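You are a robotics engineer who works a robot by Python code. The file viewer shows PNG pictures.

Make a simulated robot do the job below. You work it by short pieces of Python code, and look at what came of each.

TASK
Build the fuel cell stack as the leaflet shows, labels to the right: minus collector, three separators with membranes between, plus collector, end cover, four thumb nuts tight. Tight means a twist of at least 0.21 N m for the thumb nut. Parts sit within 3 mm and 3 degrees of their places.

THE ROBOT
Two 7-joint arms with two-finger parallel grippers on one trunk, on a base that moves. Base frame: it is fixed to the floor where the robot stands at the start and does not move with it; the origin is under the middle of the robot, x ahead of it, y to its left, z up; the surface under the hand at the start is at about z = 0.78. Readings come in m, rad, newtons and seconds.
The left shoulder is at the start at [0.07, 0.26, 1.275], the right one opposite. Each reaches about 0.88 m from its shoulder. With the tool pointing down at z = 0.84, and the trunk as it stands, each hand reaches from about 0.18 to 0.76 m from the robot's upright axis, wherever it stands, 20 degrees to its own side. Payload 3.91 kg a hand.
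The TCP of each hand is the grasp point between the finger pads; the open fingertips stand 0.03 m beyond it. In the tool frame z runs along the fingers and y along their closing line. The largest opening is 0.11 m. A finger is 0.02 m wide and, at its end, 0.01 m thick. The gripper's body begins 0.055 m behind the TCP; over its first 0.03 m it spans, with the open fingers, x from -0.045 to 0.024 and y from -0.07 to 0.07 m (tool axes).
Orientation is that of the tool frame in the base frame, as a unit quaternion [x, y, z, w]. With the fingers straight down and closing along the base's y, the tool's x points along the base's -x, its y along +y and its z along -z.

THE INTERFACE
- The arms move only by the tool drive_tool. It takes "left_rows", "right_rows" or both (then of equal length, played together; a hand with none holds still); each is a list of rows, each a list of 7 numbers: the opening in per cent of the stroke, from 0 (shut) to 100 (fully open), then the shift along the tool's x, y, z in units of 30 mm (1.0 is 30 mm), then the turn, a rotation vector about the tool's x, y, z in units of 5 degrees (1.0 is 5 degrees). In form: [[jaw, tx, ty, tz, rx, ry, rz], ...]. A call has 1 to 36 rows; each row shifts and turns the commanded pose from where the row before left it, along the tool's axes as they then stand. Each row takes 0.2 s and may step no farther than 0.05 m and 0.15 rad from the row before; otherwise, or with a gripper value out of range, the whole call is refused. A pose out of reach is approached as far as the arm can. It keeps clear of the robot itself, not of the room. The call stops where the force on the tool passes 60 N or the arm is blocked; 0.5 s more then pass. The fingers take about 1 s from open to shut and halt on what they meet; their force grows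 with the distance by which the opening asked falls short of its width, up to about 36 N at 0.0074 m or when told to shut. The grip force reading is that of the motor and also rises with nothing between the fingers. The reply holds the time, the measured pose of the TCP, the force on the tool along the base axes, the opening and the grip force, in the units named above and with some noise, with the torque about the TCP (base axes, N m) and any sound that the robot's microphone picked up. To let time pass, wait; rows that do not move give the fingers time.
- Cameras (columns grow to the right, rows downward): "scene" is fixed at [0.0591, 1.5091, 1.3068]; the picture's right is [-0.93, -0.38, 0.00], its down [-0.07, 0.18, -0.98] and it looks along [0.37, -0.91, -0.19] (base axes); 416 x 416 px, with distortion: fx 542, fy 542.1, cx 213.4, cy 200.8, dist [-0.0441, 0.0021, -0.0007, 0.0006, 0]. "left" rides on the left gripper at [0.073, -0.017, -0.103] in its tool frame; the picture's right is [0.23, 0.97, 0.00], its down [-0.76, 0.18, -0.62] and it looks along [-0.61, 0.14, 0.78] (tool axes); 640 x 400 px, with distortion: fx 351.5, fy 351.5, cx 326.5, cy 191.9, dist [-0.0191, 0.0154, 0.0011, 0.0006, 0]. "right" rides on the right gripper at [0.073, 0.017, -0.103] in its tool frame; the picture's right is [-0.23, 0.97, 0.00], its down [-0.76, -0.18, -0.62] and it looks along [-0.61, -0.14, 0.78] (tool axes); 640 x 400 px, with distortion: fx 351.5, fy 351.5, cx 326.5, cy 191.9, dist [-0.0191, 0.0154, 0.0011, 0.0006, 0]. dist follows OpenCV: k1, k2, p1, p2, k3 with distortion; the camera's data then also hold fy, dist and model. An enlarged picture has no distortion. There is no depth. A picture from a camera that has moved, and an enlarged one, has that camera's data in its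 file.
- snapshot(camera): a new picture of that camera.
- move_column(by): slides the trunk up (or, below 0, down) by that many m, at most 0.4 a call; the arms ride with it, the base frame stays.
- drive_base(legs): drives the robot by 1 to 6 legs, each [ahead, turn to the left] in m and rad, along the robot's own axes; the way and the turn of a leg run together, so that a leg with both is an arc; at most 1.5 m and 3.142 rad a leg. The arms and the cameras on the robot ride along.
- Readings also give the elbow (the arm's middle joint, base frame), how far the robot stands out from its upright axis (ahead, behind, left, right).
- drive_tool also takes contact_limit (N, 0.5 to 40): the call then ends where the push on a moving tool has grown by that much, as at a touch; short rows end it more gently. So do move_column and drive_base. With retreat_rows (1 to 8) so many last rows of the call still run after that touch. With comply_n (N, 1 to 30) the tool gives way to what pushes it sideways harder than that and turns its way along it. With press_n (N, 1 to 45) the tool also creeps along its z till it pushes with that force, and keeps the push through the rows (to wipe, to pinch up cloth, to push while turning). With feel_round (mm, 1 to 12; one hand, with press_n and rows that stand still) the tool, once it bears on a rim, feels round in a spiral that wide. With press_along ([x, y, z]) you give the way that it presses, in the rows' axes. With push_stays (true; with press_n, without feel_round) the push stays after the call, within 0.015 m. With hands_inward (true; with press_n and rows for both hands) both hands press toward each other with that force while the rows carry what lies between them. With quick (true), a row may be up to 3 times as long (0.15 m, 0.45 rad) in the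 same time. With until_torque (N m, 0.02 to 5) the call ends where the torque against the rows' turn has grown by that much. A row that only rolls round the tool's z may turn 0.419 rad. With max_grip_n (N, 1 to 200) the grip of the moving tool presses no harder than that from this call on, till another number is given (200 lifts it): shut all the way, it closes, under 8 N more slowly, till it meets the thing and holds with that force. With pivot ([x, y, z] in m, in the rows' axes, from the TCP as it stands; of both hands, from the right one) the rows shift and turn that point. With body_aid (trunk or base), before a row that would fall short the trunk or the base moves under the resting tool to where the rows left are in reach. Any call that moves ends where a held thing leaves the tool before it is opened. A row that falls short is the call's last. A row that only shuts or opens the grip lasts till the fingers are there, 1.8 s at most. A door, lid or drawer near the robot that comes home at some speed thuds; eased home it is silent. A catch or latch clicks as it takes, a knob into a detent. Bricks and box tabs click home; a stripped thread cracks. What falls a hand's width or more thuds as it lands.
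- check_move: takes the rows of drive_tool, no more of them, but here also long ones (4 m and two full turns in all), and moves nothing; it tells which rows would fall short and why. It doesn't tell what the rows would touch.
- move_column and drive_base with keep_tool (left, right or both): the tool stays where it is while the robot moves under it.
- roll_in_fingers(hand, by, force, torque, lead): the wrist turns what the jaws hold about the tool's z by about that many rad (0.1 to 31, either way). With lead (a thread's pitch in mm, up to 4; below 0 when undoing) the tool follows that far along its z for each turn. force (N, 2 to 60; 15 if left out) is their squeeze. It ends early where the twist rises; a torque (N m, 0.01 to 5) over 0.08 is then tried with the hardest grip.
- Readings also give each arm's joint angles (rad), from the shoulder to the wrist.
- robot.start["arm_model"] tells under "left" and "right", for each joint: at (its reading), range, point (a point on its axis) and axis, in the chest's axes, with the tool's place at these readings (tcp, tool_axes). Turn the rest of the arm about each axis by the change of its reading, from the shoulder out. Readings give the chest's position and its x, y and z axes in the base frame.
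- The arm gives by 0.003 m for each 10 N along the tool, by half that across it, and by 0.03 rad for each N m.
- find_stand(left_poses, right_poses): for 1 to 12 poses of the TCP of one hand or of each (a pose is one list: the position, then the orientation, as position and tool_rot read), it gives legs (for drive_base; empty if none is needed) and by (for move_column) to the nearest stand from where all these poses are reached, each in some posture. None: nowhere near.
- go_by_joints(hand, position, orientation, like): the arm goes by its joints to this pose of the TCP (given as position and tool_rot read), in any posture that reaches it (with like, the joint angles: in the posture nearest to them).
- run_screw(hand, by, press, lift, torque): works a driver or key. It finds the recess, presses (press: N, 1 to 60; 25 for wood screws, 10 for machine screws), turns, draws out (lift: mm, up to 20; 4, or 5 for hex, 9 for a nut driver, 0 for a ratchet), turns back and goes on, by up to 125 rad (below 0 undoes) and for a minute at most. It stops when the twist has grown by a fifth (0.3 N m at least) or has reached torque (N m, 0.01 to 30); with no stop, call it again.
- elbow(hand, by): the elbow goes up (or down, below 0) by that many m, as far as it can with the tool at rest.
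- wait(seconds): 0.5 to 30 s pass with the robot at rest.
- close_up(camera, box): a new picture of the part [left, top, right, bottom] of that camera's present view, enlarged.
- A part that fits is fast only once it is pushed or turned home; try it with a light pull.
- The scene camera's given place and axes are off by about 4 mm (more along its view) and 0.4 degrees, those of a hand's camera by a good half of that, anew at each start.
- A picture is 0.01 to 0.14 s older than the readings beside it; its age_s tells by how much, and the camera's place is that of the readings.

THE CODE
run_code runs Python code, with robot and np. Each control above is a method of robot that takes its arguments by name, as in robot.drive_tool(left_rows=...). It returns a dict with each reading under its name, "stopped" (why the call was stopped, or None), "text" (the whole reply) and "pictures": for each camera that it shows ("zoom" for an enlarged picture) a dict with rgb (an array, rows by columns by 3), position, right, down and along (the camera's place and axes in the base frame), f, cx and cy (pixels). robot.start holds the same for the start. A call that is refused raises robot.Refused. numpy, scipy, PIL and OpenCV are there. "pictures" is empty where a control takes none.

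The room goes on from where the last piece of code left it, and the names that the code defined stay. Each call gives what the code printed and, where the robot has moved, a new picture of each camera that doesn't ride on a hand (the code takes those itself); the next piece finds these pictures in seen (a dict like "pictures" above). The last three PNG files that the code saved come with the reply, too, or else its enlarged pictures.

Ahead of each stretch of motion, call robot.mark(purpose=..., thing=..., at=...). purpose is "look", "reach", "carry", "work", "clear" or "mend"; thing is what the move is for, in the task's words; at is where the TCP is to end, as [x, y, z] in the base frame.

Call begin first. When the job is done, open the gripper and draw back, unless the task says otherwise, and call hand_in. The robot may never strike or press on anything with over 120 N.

Request:
begin()

```text
The code runs in /workdir/runs/start0.
time: 0.0
left_position: [0.6007, 0.0422, 1.2274]
left_tool_rot: [0.0, 1.0, -0.001, -0.001]
left_contact_force: [-0.2, 0.3, -0.3]
left_moment: [0.01, -0.02, 0.0]
left_width: 0.1099
left_grasp_force: 0.0
left_joint angles: [2.152, -0.168, -2.133, 0.901, -1.459, 0.845, 2.517]
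left_elbow: [0.386, 0.17, 1.465]
right_position: [0.5052, -0.382, 1.2264]
right_tool_rot: [0.0, 1.0, 0.0, 0.0]
right_contact_force: [-0.8, -0.3, -0.7]
right_moment: [-0.02, 0.01, 0.02]
right_width: 0.1099
right_grasp_force: 0.0
right_joint angles: [-0.553, 2.56, 0.524, 1.756, -1.089, 0.717, 2.48]
right_elbow: [0.2647, -0.4537, 1.5393]
trunk travel left (down, up): [-0.785, 0.155]
robot x, y, heading: [-0.0004, 0.0008, 0.002]
stands out: [0.656, 0.284, 0.325, 0.537]
chest position: [0.0007, -0.0002, 1.2757]
chest axes: [[1.0, 0.0, -0.0002], [0.0, 1.0, 0.0002], [0.0002, -0.0002, 1.0]]
at 0 s; pictures: scene
```

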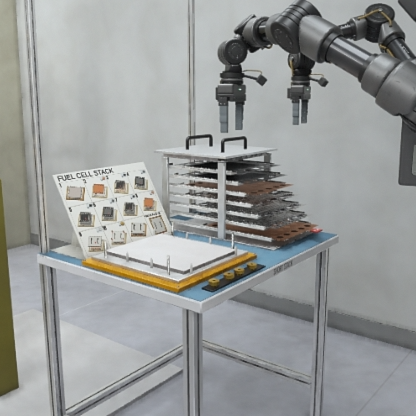

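```python
from PIL import Image
import cv2, json
def save(p,name,scale=1):
    im=Image.fromarray(p['rgb'])
    if scale!=1: im=im.resize((int(im.width*scale),int(im.height*scale)),Image.LANCZOS)
    im.save(name)
print(robot.start.keys())
print(robot.start['arm_model'])
L0=robot.snapshot(camera='left'); R0=robot.snapshot(camera='right')
print(L0['text']); print({k:v for k,v in L0['pictures']['left'].items() if k!='rgb'})
save(L0['pictures']['left'],'l0.png',1.5); save(R0['pictures']['right'],'r0.png',1.5)
z=robot.close_up(camera='scene',box=[45,150,185,270])
print(z['text']); print({k:(v if k!='rgb' else v.shape) for k,v in z['pictures']['zoom'].items()})
save(z['pictures']['zoom'],'z0.png')
```

```text
dict_keys(['stopped', 'text', 'time', 'left_position', 'left_tool_rot', 'left_contact_force', 'left_moment', 'left_width', 'left_grasp_force', 'left_joint angles', 'left_elbow', 'right_position', 'right_tool_rot', 'right_contact_force', 'right_moment', 'right_width', 'right_grasp_force', 'right_joint angles', 'right_elbow', 'trunk travel left (down, up)', 'robot x, y, heading', 'stands out', 'chest position', 'chest axes', 'pictures', 'arm_model'])
{'left': {'at': [2.15112, -0.16703, -2.13209, 0.90024, -1.45997, 0.84509, 2.51624], 'range': [[-1.15192, 2.96706], [-0.40143, 2.56563], [-2.56563, 2.56563], [0.03491, 2.51327], [-1.46608, 1.46608], [-2.00713, 2.00713], [-3.00197, 3.00197]], 'point': [[0.0698, 0.188, 0.0001], [0.0698, 0.2604, 0.0], [0.1634, 0.2415, 0.0614], [0.3872, 0.1716, 0.1885], [0.5544, 0.0079, 0.1948], [0.6015, 0.0419, 0.1434], [0.6015, 0.0418, 0.0884]], 'axis': [[0.0, -1.0, 0.0002], [-0.5485, 0.0002, 0.8361], [-0.8245, 0.1661, -0.5409], [0.5383, 0.5247, -0.6595], [-0.5377, -0.3886, -0.7482], [-0.5853, 0.8108, -0.0005], [-0.0004, 0.0003, 1.0]], 'slides':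 [False, False, False, False, False, False, False], 'tcp': [0.6015, 0.0418, -0.0466], 'tool_axes': [[-1.0, 0.0001, -0.0004], [0.0001, 1.0, -0.0003], [0.0004, -0.0003, -1.0]]}, 'right': {'at': [-0.55362, 2.56005, 0.52412, 1.75545, -1.08996, 0.71785, 2.47941], 'range': [[-1.15192, 2.96706], [-0.40143, 2.56563], [-2.56563, 2.56563], [0.03491, 2.51327], [-1.46608, 1.46608], [-2.00713, 2.00713], [-3.00197, 3.00197]], 'point': [[0.0698, -0.1876, 0.0001], [0.0698, -0.2599, 0.0001], [0.1196, -0.3223, 0.0808], [0.2633, -0.4548, 0.2623], [0.464, -0.3504, 0.2019], [0.5042, -0.3817, 0.1435], [0.5042, -0.3817, 0.0885]], 'axis': [[0.0, -1.0, 0.0002], [-0.8507, 0.0001, 0.5257], [0.4393, -0.5492, 0.7109], [-0.1757, 0.7236, 0.6675], [0.5935, -0.4631, 0.6582], [0.6151, 0.7885, 0.0001], [0.0005, -0.0002, -1.0]], 'slides': [False, False, False, False, False, False, False], 'tcp': [0.5043, -0.3818, -0.0465], 'tool_axes': [[-1.0, 0.0003, -0.0005], [0.0003, 1.0, -0.0002], [0.0005, -0.0002, -1.0]]}}
taken
{'position': array([0.5285, 0.0252, 1.3312]), 'right': array([-2.258e-01,  9.742e-01,  1.000e-04]), 'down': array([0.7616, 0.1766, 0.6235]), 'along': array([ 0.6074,  0.1408, -0.7818]), 'f': 351.5, 'cx': 326.5, 'cy': 191.9, 'fy': 351.5, 'dist': array([-0.0191,  0.0154,  0.0011,  0.0006,  0.    ]), 'model': 'radial', 'age_s': 0.125}
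2.95 times; it has an f, cx and cy of its own
{'position': array([0.0591, 1.5091, 1.3068]), 'right': array([-0.926 , -0.3776,  0.    ]), 'down': array([-0.0733,  0.1797, -0.981 ]), 'along': array([ 0.3704, -0.9084, -0.1941]), 'f': 1599.3, 'cx': 499.7, 'cy': 180.5, 'age_s': 0.131, 'rgb': (416, 416, 3)}
at 0 s; pictures: l0.png, r0.png, z0.png
```

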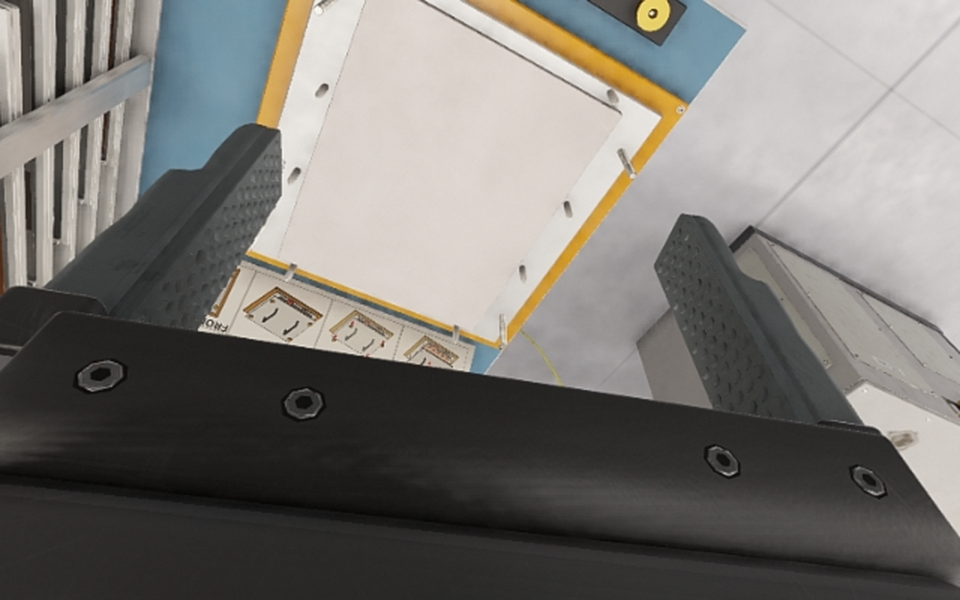

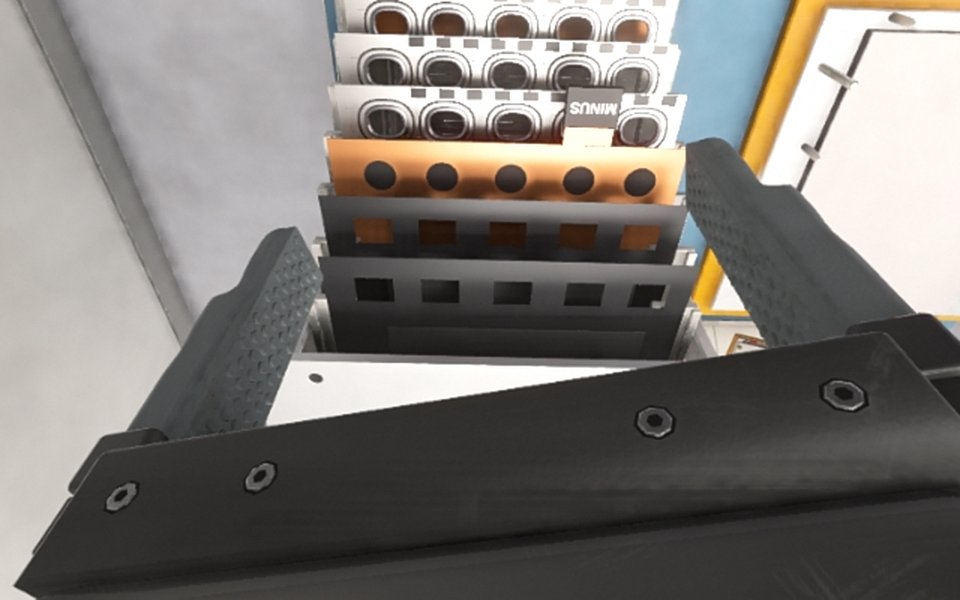

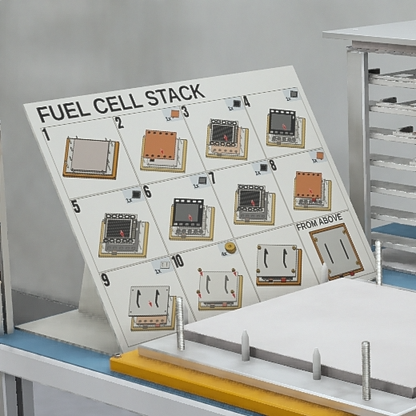

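```python
def zoom(cam,box,name=None,scale=1):
    z=robot.close_up(camera=cam,box=[int(b) for b in box])['pictures']['zoom']
    if name: save(z,name,scale)
    return z
def mosaic(cam,boxes,name,cols=2,scale=1):
    ims=[zoom(cam,b)['rgb'] for b in boxes]
    h=max(i.shape[0] for i in ims); w=max(i.shape[1] for i in ims)
    rows=(len(ims)+cols-1)//cols
    M=np.zeros((rows*h,cols*w,3),np.uint8)
    for k,i in enumerate(ims):
        M[(k//cols)*h:(k//cols)*h+i.shape[0],(k%cols)*w:(k%cols)*w+i.shape[1]]=i
    save({'rgb':M},name,scale)
zoom('scene',[55,165,115,225],'a.png',2.4)
zoom('scene',[100,160,160,220],'b.png',2.4)
zoom('scene',[70,200,170,265],'c.png',2.4)
```

```text
at 0 s; pictures: a.png, b.png, c.png
```

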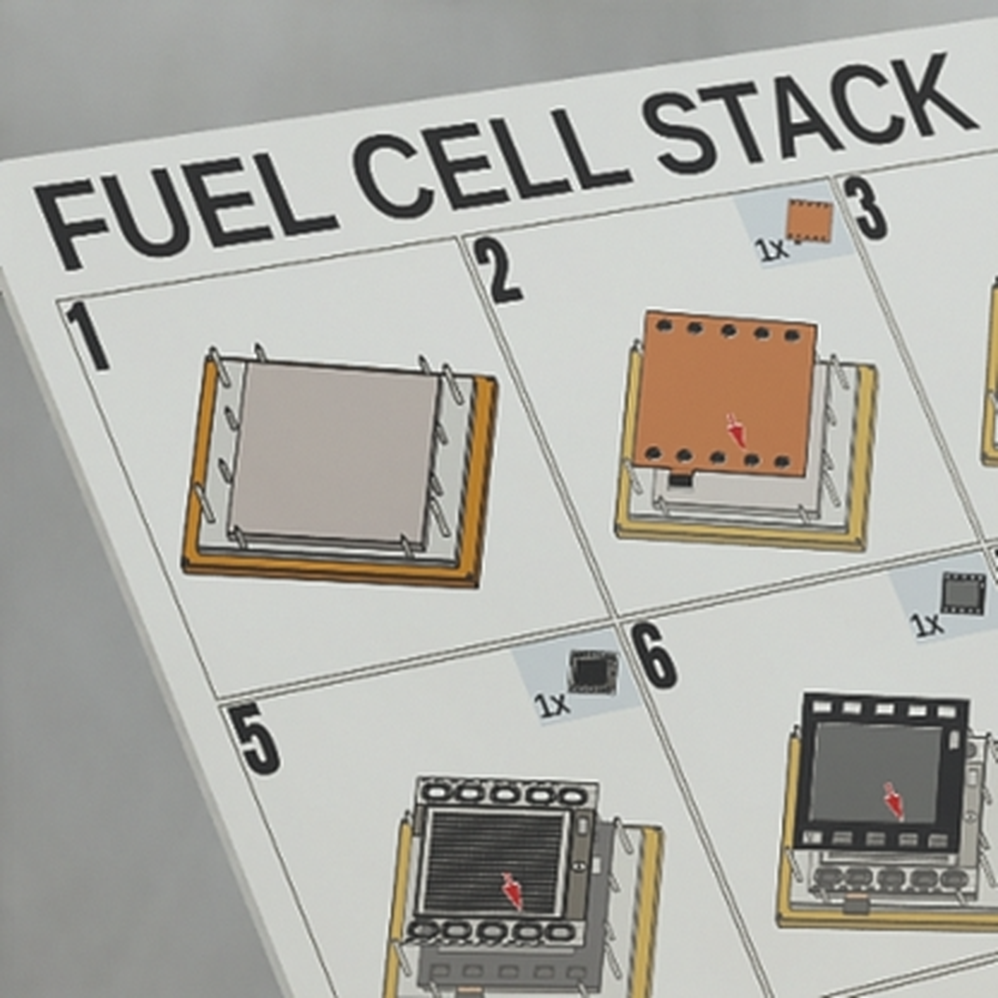

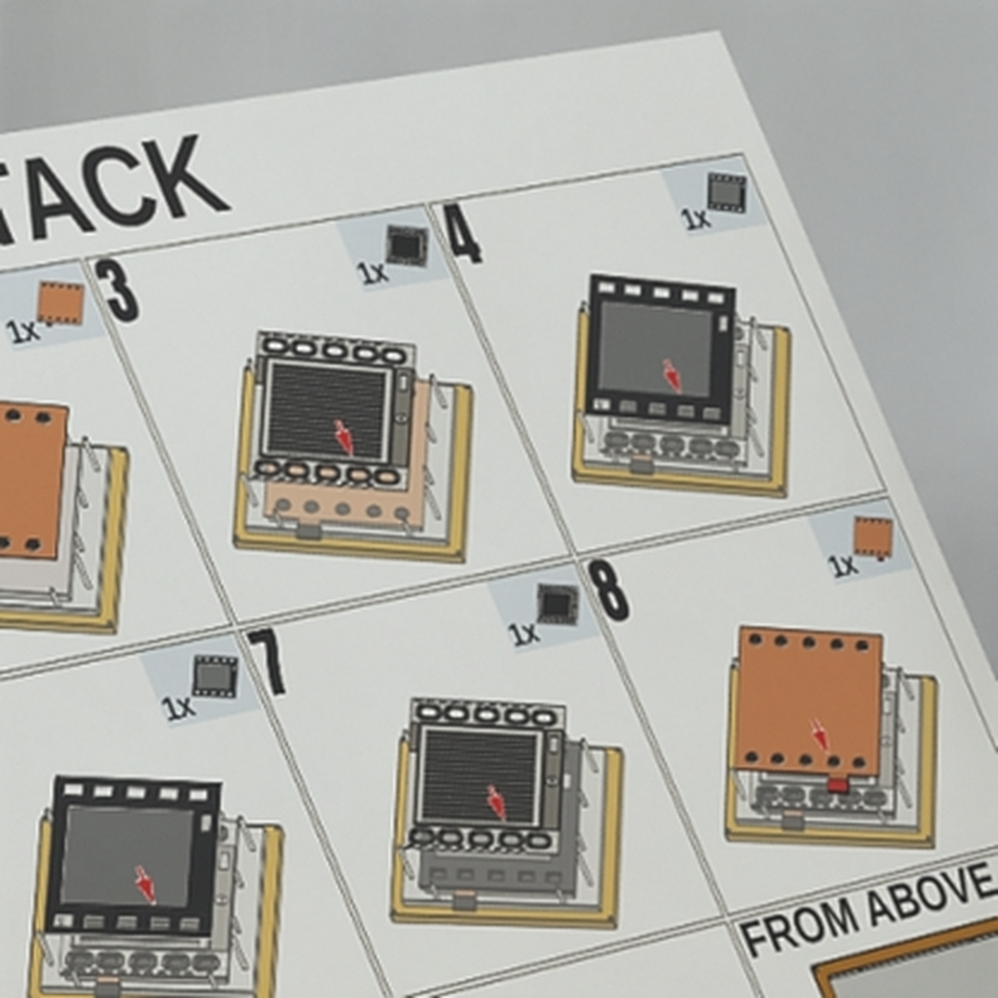

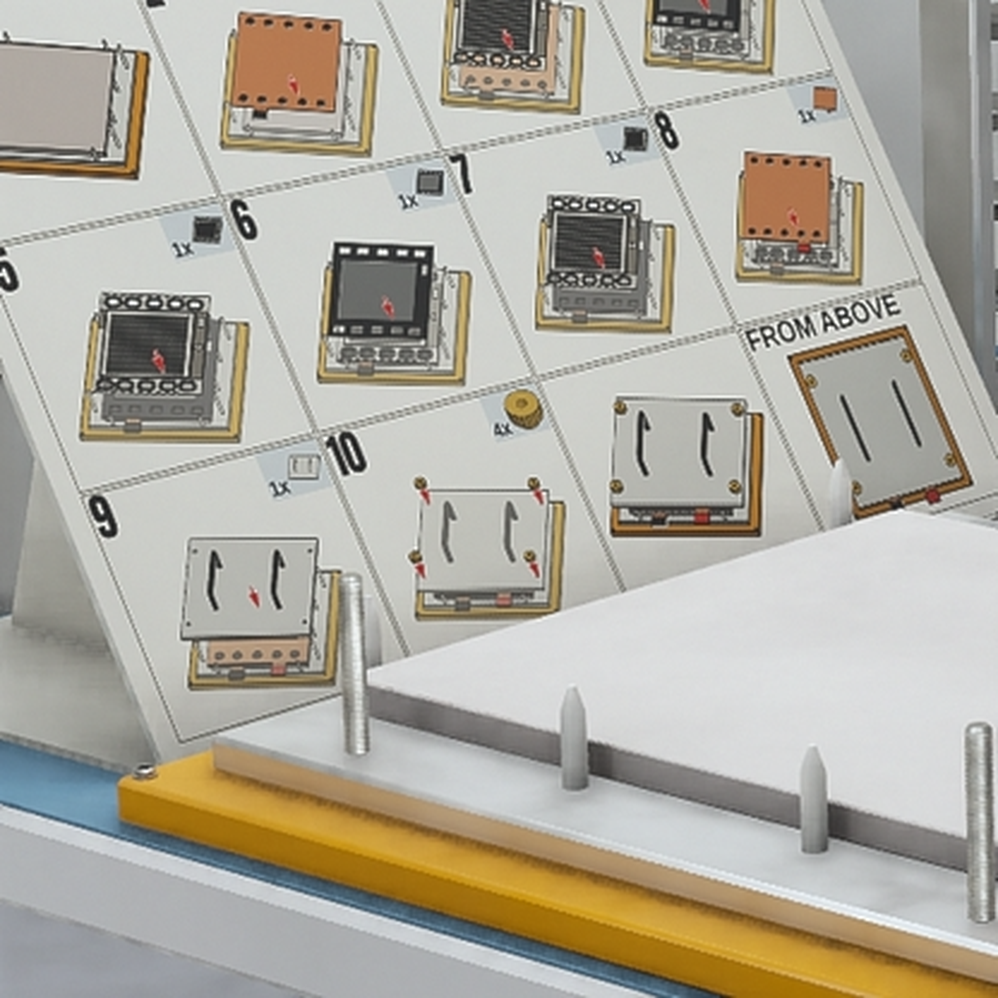

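```python
zoom('scene',[150,115,290,255],'a.png',2.4)
zoom('scene',[220,140,335,255],'b.png',2.4)
zoom('scene',[170,215,280,325],'c.png',2.4)
```

```text
at 0 s; pictures: a.png, b.png, c.png
```

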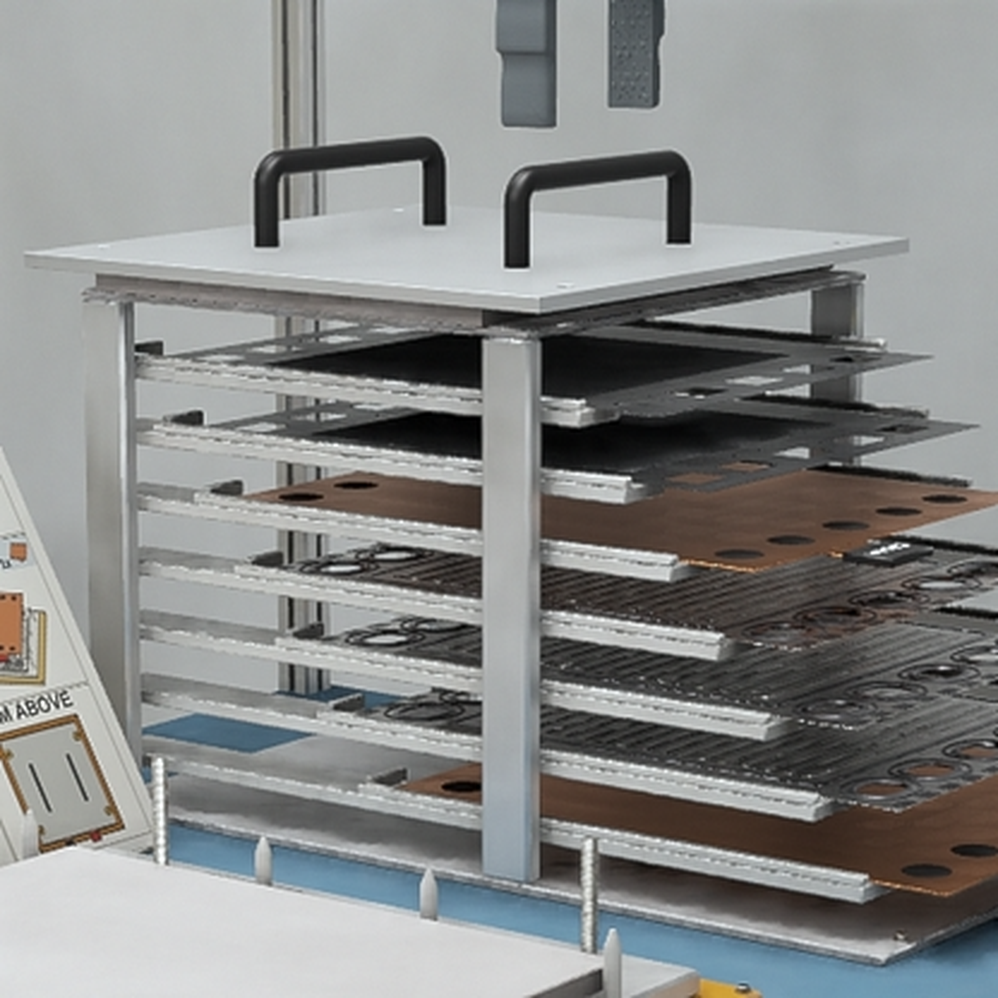

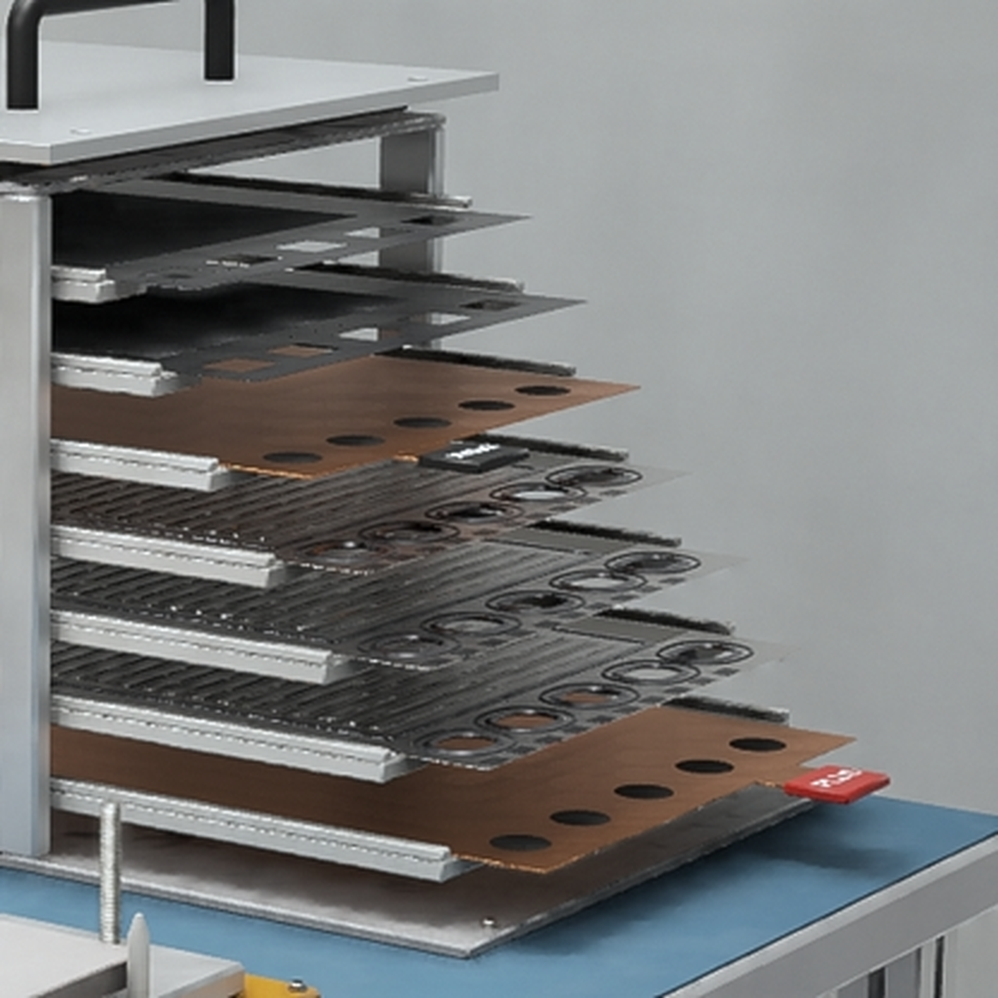

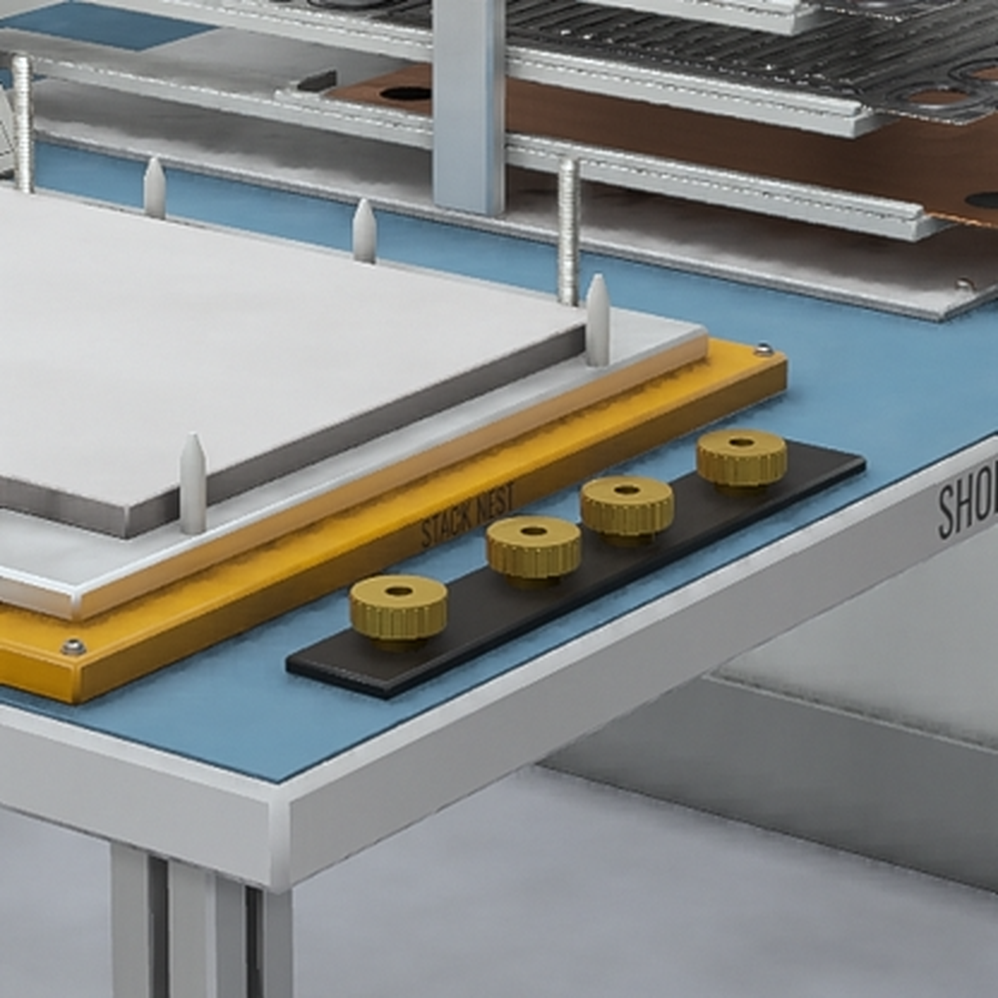

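```python
zr=zoom('right',[200,0,490,260],'a.png',2.0)
zl=zoom('left',[150,0,510,260],'b.png',2.0)
zr2=zoom('right',[440,0,640,240],'c.png',2.0)
for z in (zr,zl,zr2): print({k:(v if k!='rgb' else v.shape) for k,v in z.items()})
```

```text
{'position': array([ 0.4321, -0.3661,  1.3294]), 'right': array([2.284e-01, 9.736e-01, 9.000e-04]), 'down': array([ 0.7609, -0.179 ,  0.6236]), 'along': array([ 0.6073, -0.1418, -0.7817]), 'f': 533.2, 'cx': 291.8, 'cy': 293.3, 'age_s': 0.129, 'rgb': (397, 640, 3)}
{'position': array([0.5285, 0.0252, 1.3312]), 'right': array([-2.258e-01,  9.742e-01,  1.000e-04]), 'down': array([0.7616, 0.1766, 0.6235]), 'along': array([ 0.6074,  0.1408, -0.7818]), 'f': 532.6, 'cx': 314.9, 'cy': 293.2, 'age_s': 0.125, 'rgb': (397, 640, 3)}
{'position': array([ 0.4321, -0.3661,  1.3294]), 'right': array([2.284e-01, 9.736e-01, 9.000e-04]), 'down': array([ 0.7609, -0.179 ,  0.6236]), 'along': array([ 0.6073, -0.1418, -0.7817]), 'f': 577.5, 'cx': 81.0, 'cy': 317.6, 'age_s': 0.129, 'rgb': (397, 640, 3)}
at 0 s; pictures: a.png, b.png, c.png
```

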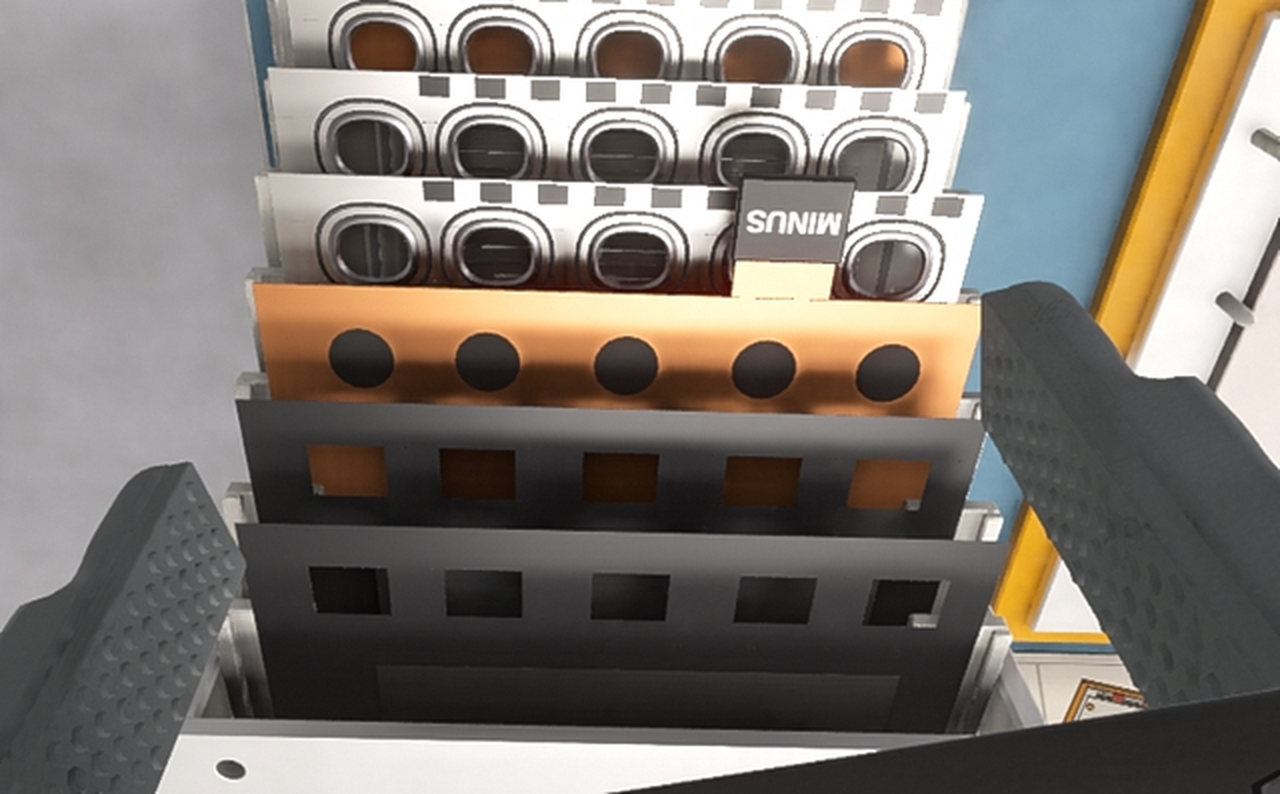

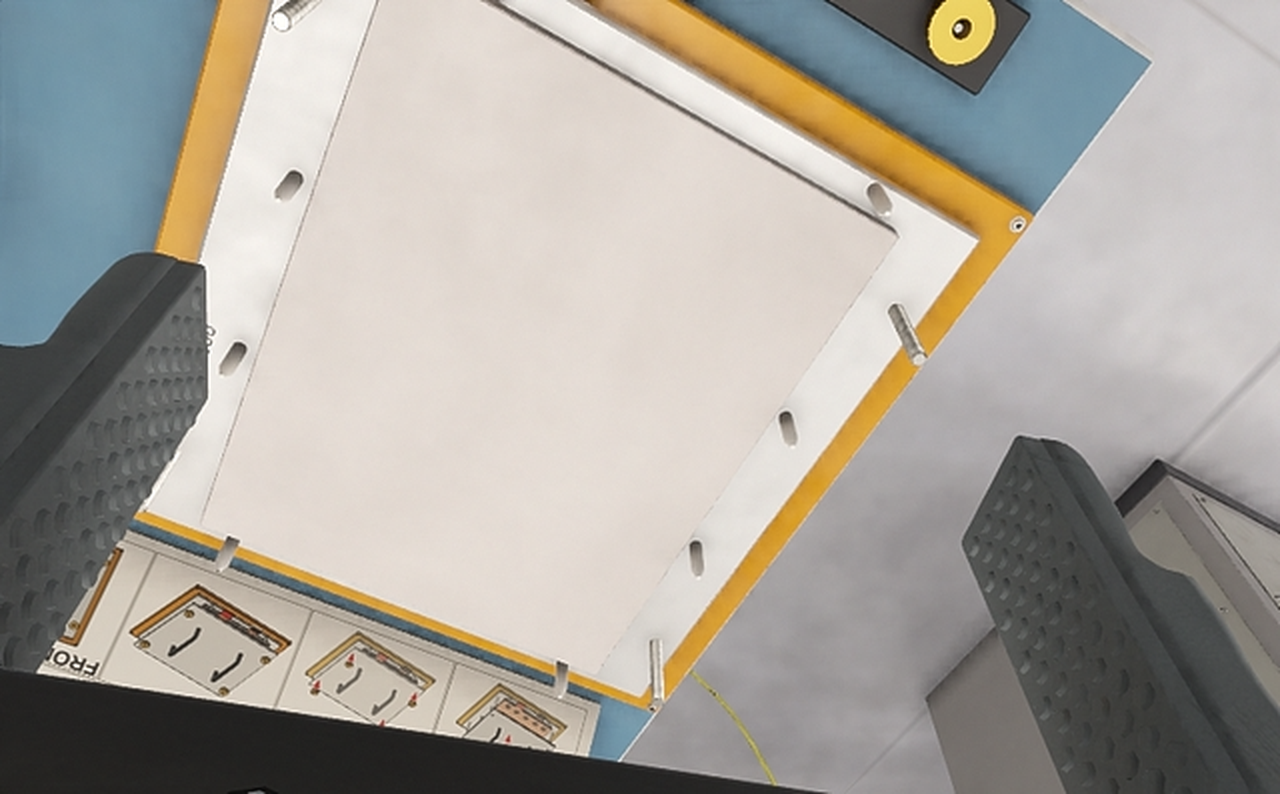

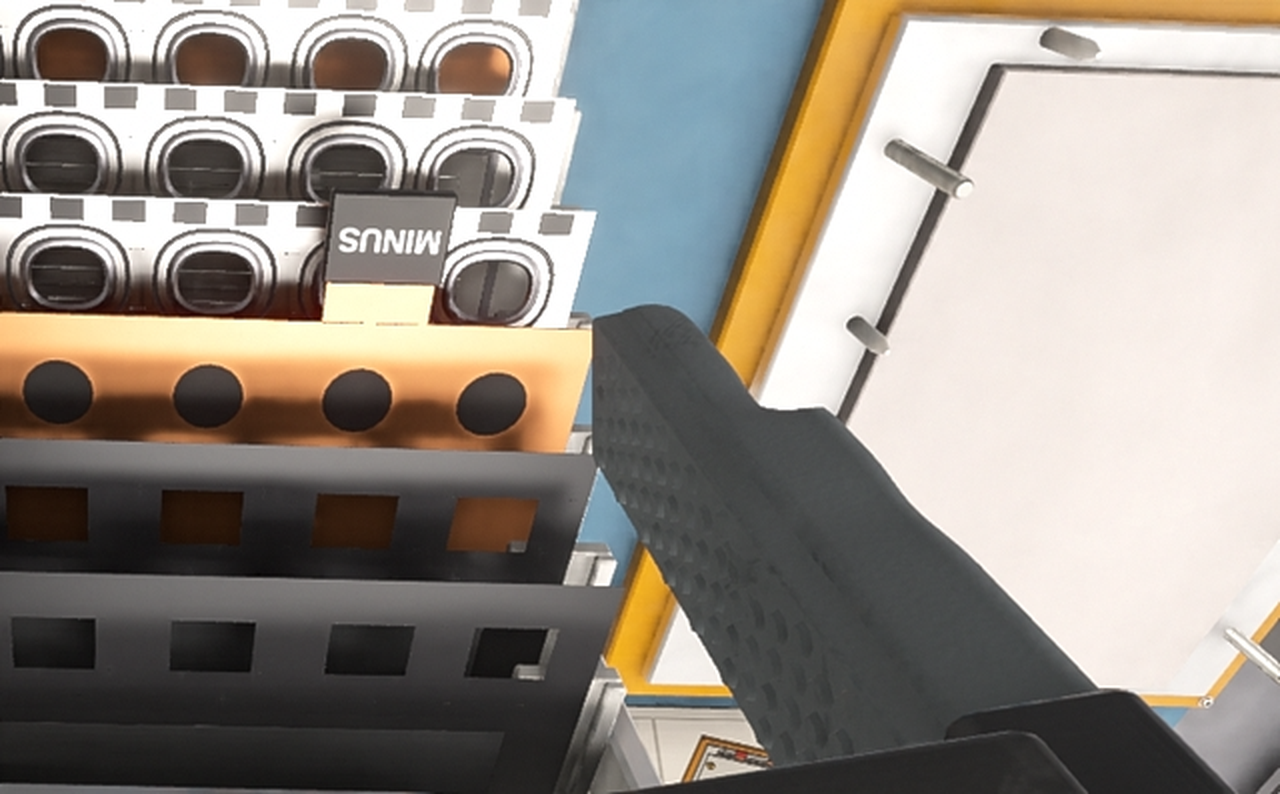

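```python
from scipy.spatial.transform import Rotation as Rot
from scipy.optimize import least_squares
np.set_printoptions(precision=4,suppress=True,linewidth=160)
def ray(p,u,v,s=1):
    u=(u+0.5)/s-0.5; v=(v+0.5)/s-0.5
    x=(u-p['cx'])/p['f']; y=(v-p['cy'])/p.get('fy',p['f'])
    if p.get('dist') is not None:
        K=np.array([[p['f'],0,p['cx']],[0,p.get('fy',p['f']),p['cy']],[0,0,1]])
        x,y=cv2.undistortPoints(np.array([[[u,v]]],float),K,np.array(p['dist'],float))[0,0]
    d=np.array(p['along'])+x*np.array(p['right'])+y*np.array(p['down'])
    return np.array(p['position'],float),d/np.linalg.norm(d)
def onz(p,u,v,z,s=1):
    o,d=ray(p,u,v,s); return o+d*(z-o[2])/d[2]
def tri(*rays):
    A=np.zeros((3,3));b=np.zeros(3)
    for o,d in rays:
        M=np.eye(3)-np.outer(d,d);A+=M;b+=M@o
    P=np.linalg.solve(A,b)
    return P,[round(float(np.linalg.norm(np.cross(P-o,d)))*1000,1) for o,d in rays]
def proj(p,P,s=1):
    P=np.atleast_2d(P)-np.array(p['position'])
    z=P@np.array(p['along']);x=P@np.array(p['right'])/z;y=P@np.array(p['down'])/z
    if p.get('dist') is not None:
        k1,k2,p1,p2,k3=p['dist'];r2=x*x+y*y;k=1+k1*r2+k2*r2*r2+k3*r2**3
        x,y=x*k+2*p1*x*y+p2*(r2+2*x*x),y*k+p1*(r2+2*y*y)+2*p2*x*y
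    uv=np.stack([p['cx']+p['f']*x,p['cy']+p.get('fy',p['f'])*y],1)
    return (uv+0.5)*s-0.5
sA=zoom('scene',[150,115,290,255]); sB=zoom('scene',[220,140,335,255]); sC=zoom('scene',[170,215,280,325]); sD=zoom('scene',[70,200,170,265])
print('stud FR top',tri(ray(zl,283,20,2),ray(zr2,964,188,2),ray(sC,569,160,2.4)))
print('stud FL top',tri(ray(zl,919,359,2),ray(sD,980,726,2.4)))
print('stud BL top',tri(ray(zl,657,700,2),ray(sD,350,577,2.4)))
print('nest screw FL',tri(ray(zl,1018,224,2),ray(sC,73,645,2.4)))
print('pad corner FL',tri(ray(zl,897,237,2),ray(sC,128,507,2.4)))
print('pad corner FR',tri(ray(zr2,1004,69,2),ray(sC,600,320,2.4)))
print('pad corner BL',tri(ray(zl,599,675,2),ray(sD,345,676,2.4)))
print('table corner',tri(ray(zl,1150,63,2),ray(sC,277,781,2.4)))
print('nut',tri(ray(zl,961,28,2),ray(sC,398,591,2.4)))
print('minus R',tri(ray(zr,253,282,2),ray(sB,640,386,2.4)))
print('minus L',tri(ray(zr,981,305,2),ray(sB,309,478,2.4)))
print('mem1 R',tri(ray(zr,236,400,2),ray(sB,587,301,2.4)))
print('mem2 R',tri(ray(zr,234,524,2),ray(sB,532,216,2.4)))
print('sep R',tri(ray(zr,268,172,2),ray(sB,692,473,2.4)))
print('sep L',tri(ray(zr,984,195,2),ray(sB,362,574,2.4)))
print('cover hole',tri(ray(zr,230,769,2),ray(sB,418,77,2.4)))
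```

```text
stud FR top (array([ 0.6449, -0.0903,  0.8641]), [2.0, 2.0, 1.2])
stud FL top (array([0.7241, 0.2125, 0.8643]), [0.1, 0.1])
stud BL top (array([0.9752, 0.1456, 0.864 ]), [0.7, 0.7])
nest screw FL (array([0.6718, 0.2593, 0.7969]), [0.5, 0.5])
pad corner FL (array([0.6845, 0.1949, 0.8185]), [0.2, 0.2])
pad corner FR (array([ 0.6202, -0.0575,  0.8172]), [0.5, 0.5])
pad corner BL (array([1.0009, 0.1136, 0.8213]), [0.3, 0.3])
table corner (array([0.5909, 0.2938, 0.779 ]), [0.1, 0.1])
nut (array([0.5945, 0.1925, 0.8023]), [0.3, 0.3])
minus R (array([ 0.5518, -0.5158,  0.9638]), [1.6, 1.6])
minus L (array([ 0.623 , -0.2618,  0.9608]), [0.3, 0.3])
mem1 R (array([ 0.5787, -0.5247,  0.9993]), [1.1, 1.1])
mem2 R (array([ 0.6056, -0.5276,  1.0359]), [1.0, 1.0])
sep R (array([ 0.5256, -0.5078,  0.9276]), [1.9, 1.9])
sep L (array([ 0.5968, -0.2507,  0.9257]), [0.3, 0.3])
cover hole (array([ 0.662 , -0.5383,  1.0947]), [0.1, 0.1])
at 0 s; pictures: 015_zoom.png, 016_zoom.png, 017_zoom.png
```

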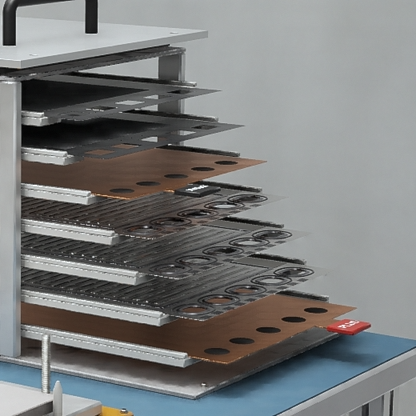

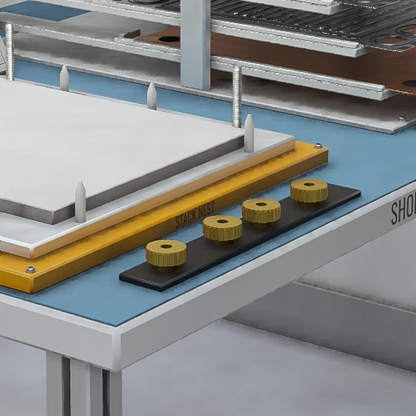

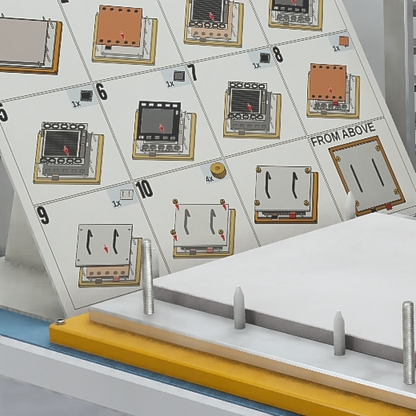

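```python
sG=zoom('scene',[205,35,325,140],'a.png',2.4)
sE=zoom('scene',[222,150,292,220],'b.png',2.4)
sF=zoom('scene',[158,140,228,210],'c.png',2.4)
```

```text
at 0 s; pictures: a.png, b.png, c.png
```

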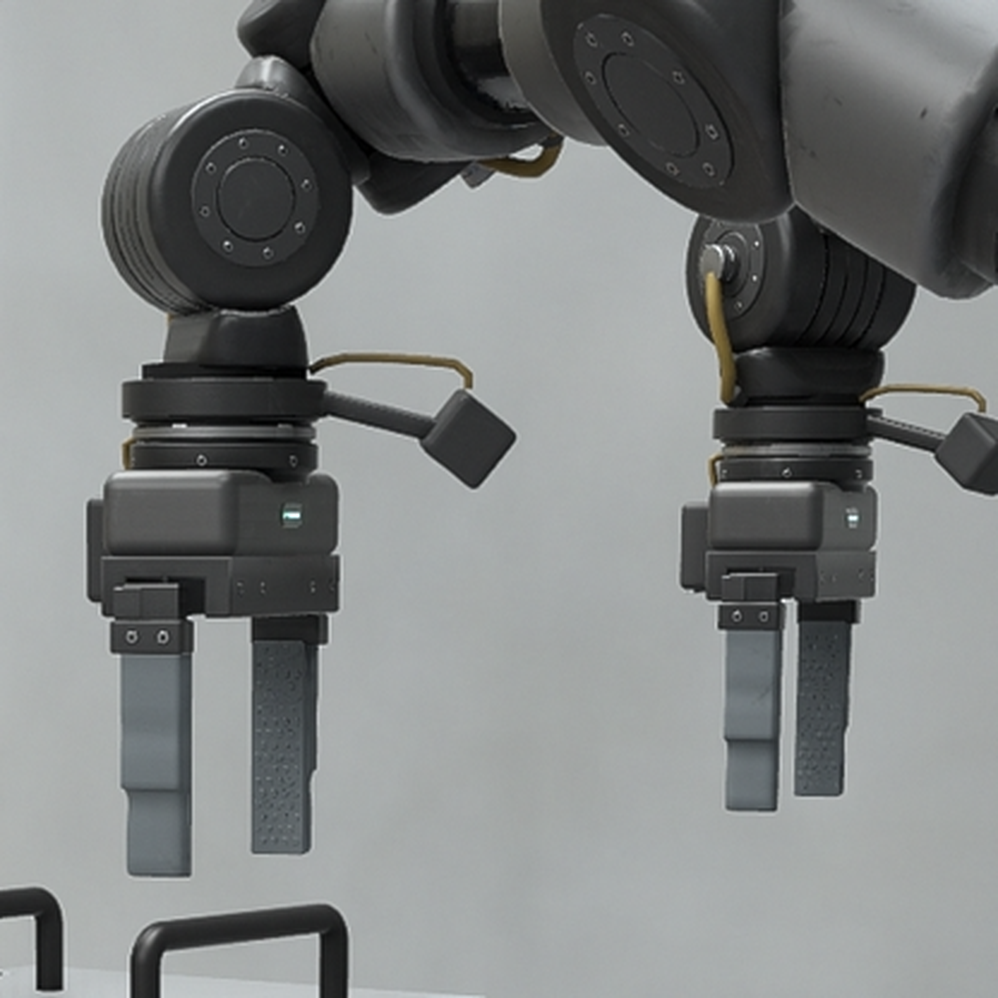

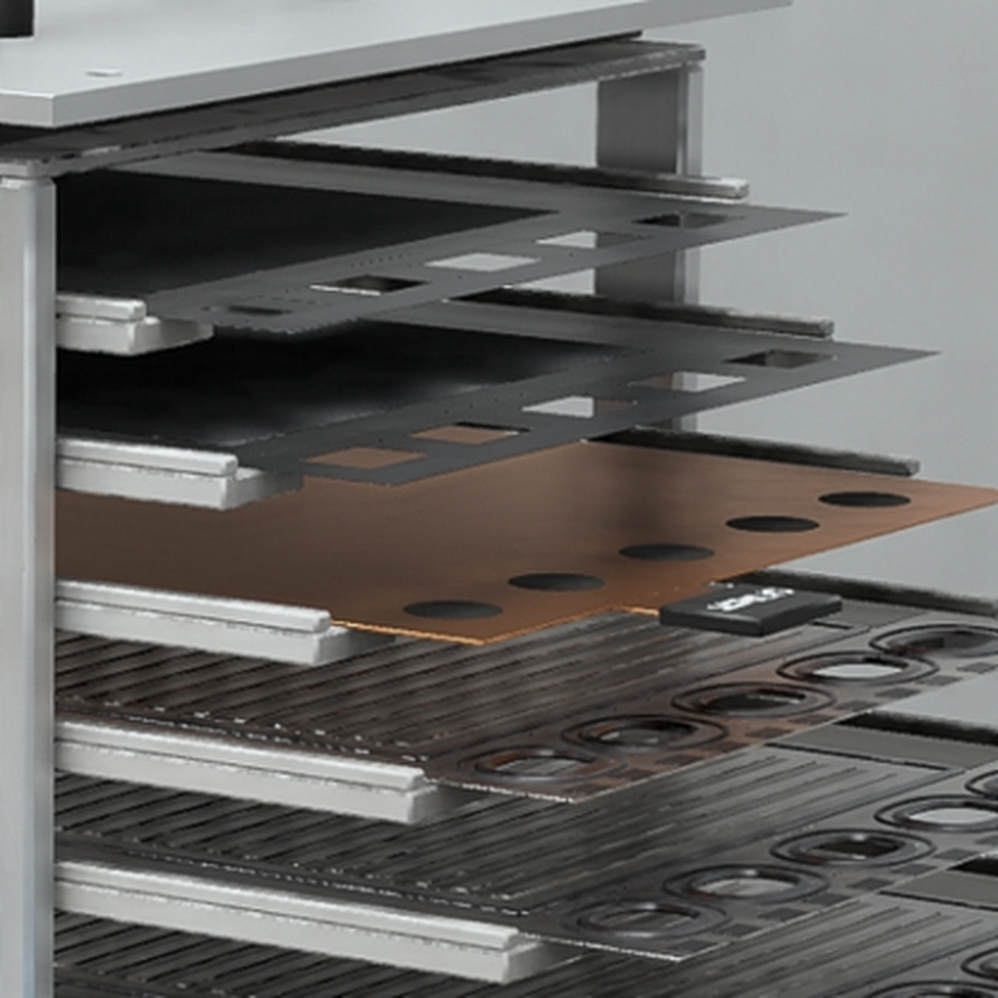

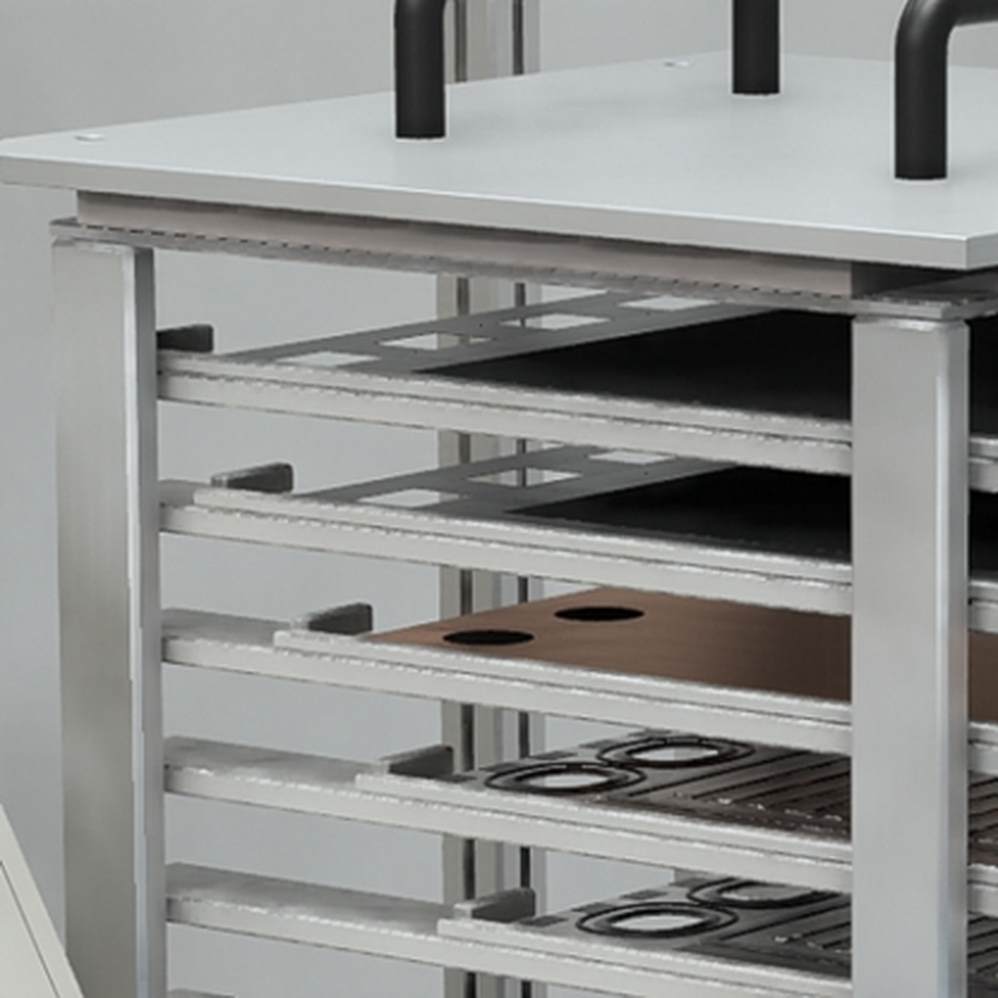

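```python
def onplane(p,u,v,n,d0,s=1):
    o,d=ray(p,u,v,s); n=np.array(n,float); return o+d*(d0-n@o)/(n@d)
for uv in [(228,556),(339,556),(228,616),(339,612),(232,480),(338,480)]:
    print(uv,onplane(sG,*uv,[1,0,0],0.5767,2.4)-[0.6007,0.0422,1.2274])
for uv in [(128,875),(190,877),(122,788),(112,655),(112,620)]:
    print(uv,onplane(sG,*uv,[0,1,0],0.0422+0.06,2.4)-[0.6007,0.0422,1.2274])
for uv in [(253,853),(304,853)]:
    print(uv,onplane(sG,*uv,[0,1,0],0.0422-0.055,2.4)-[0.6007,0.0422,1.2274])
for uv in [(727,810),(777,811)]:
    print(uv,onplane(sG,*uv,[0,1,0],-0.382+0.06,2.4)-[0.5052,-0.382,1.2264])
for uv in [(102,200),(352,200),(122,400),(327,400),(517,437),(473,490)]:
    print(uv,onplane(sG,*uv,[0,1,0],0.0422,2.4)-[0.6007,0.0422,1.2274])
n1=zoom('scene',[80,222,150,292],'a.png',2.4)
n2=zoom('scene',[140,222,210,292],'b.png',2.4)
n3=zoom('scene',[195,222,265,292],'c.png',2.4)
```

```text
(228, 556) [-0.024   0.0605  0.0785]
(339, 556) [-0.024  -0.052   0.0784]
(228, 616) [-0.024   0.0601  0.0592]
(339, 612) [-0.024  -0.0527  0.0591]
(232, 480) [-0.024   0.0572  0.1029]
(338, 480) [-0.024  -0.05    0.1044]
(128, 875) [ 0.0111  0.06   -0.0264]
(190, 877) [-0.0111  0.06   -0.0264]
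(122, 788) [0.0133 0.06   0.0025]
(112, 655) [0.017  0.06   0.0462]
(112, 620) [0.017  0.06   0.0576]
(253, 853) [ 0.0082 -0.055  -0.0259]
(304, 853) [-0.0111 -0.055  -0.0254]
(727, 810) [ 0.0078  0.06   -0.0236]
(777, 811) [-0.0132  0.06   -0.0235]
(102, 200) [0.0448 0.     0.1973]
(352, 200) [-0.0449  0.      0.1948]
(122, 400) [0.0373 0.     0.1309]
(327, 400) [-0.0368  0.      0.13  ]
(517, 437) [-0.1035  0.      0.1172]
(473, 490) [-0.0886  0.      0.1001]
at 0 s; pictures: a.png, b.png, c.png
```

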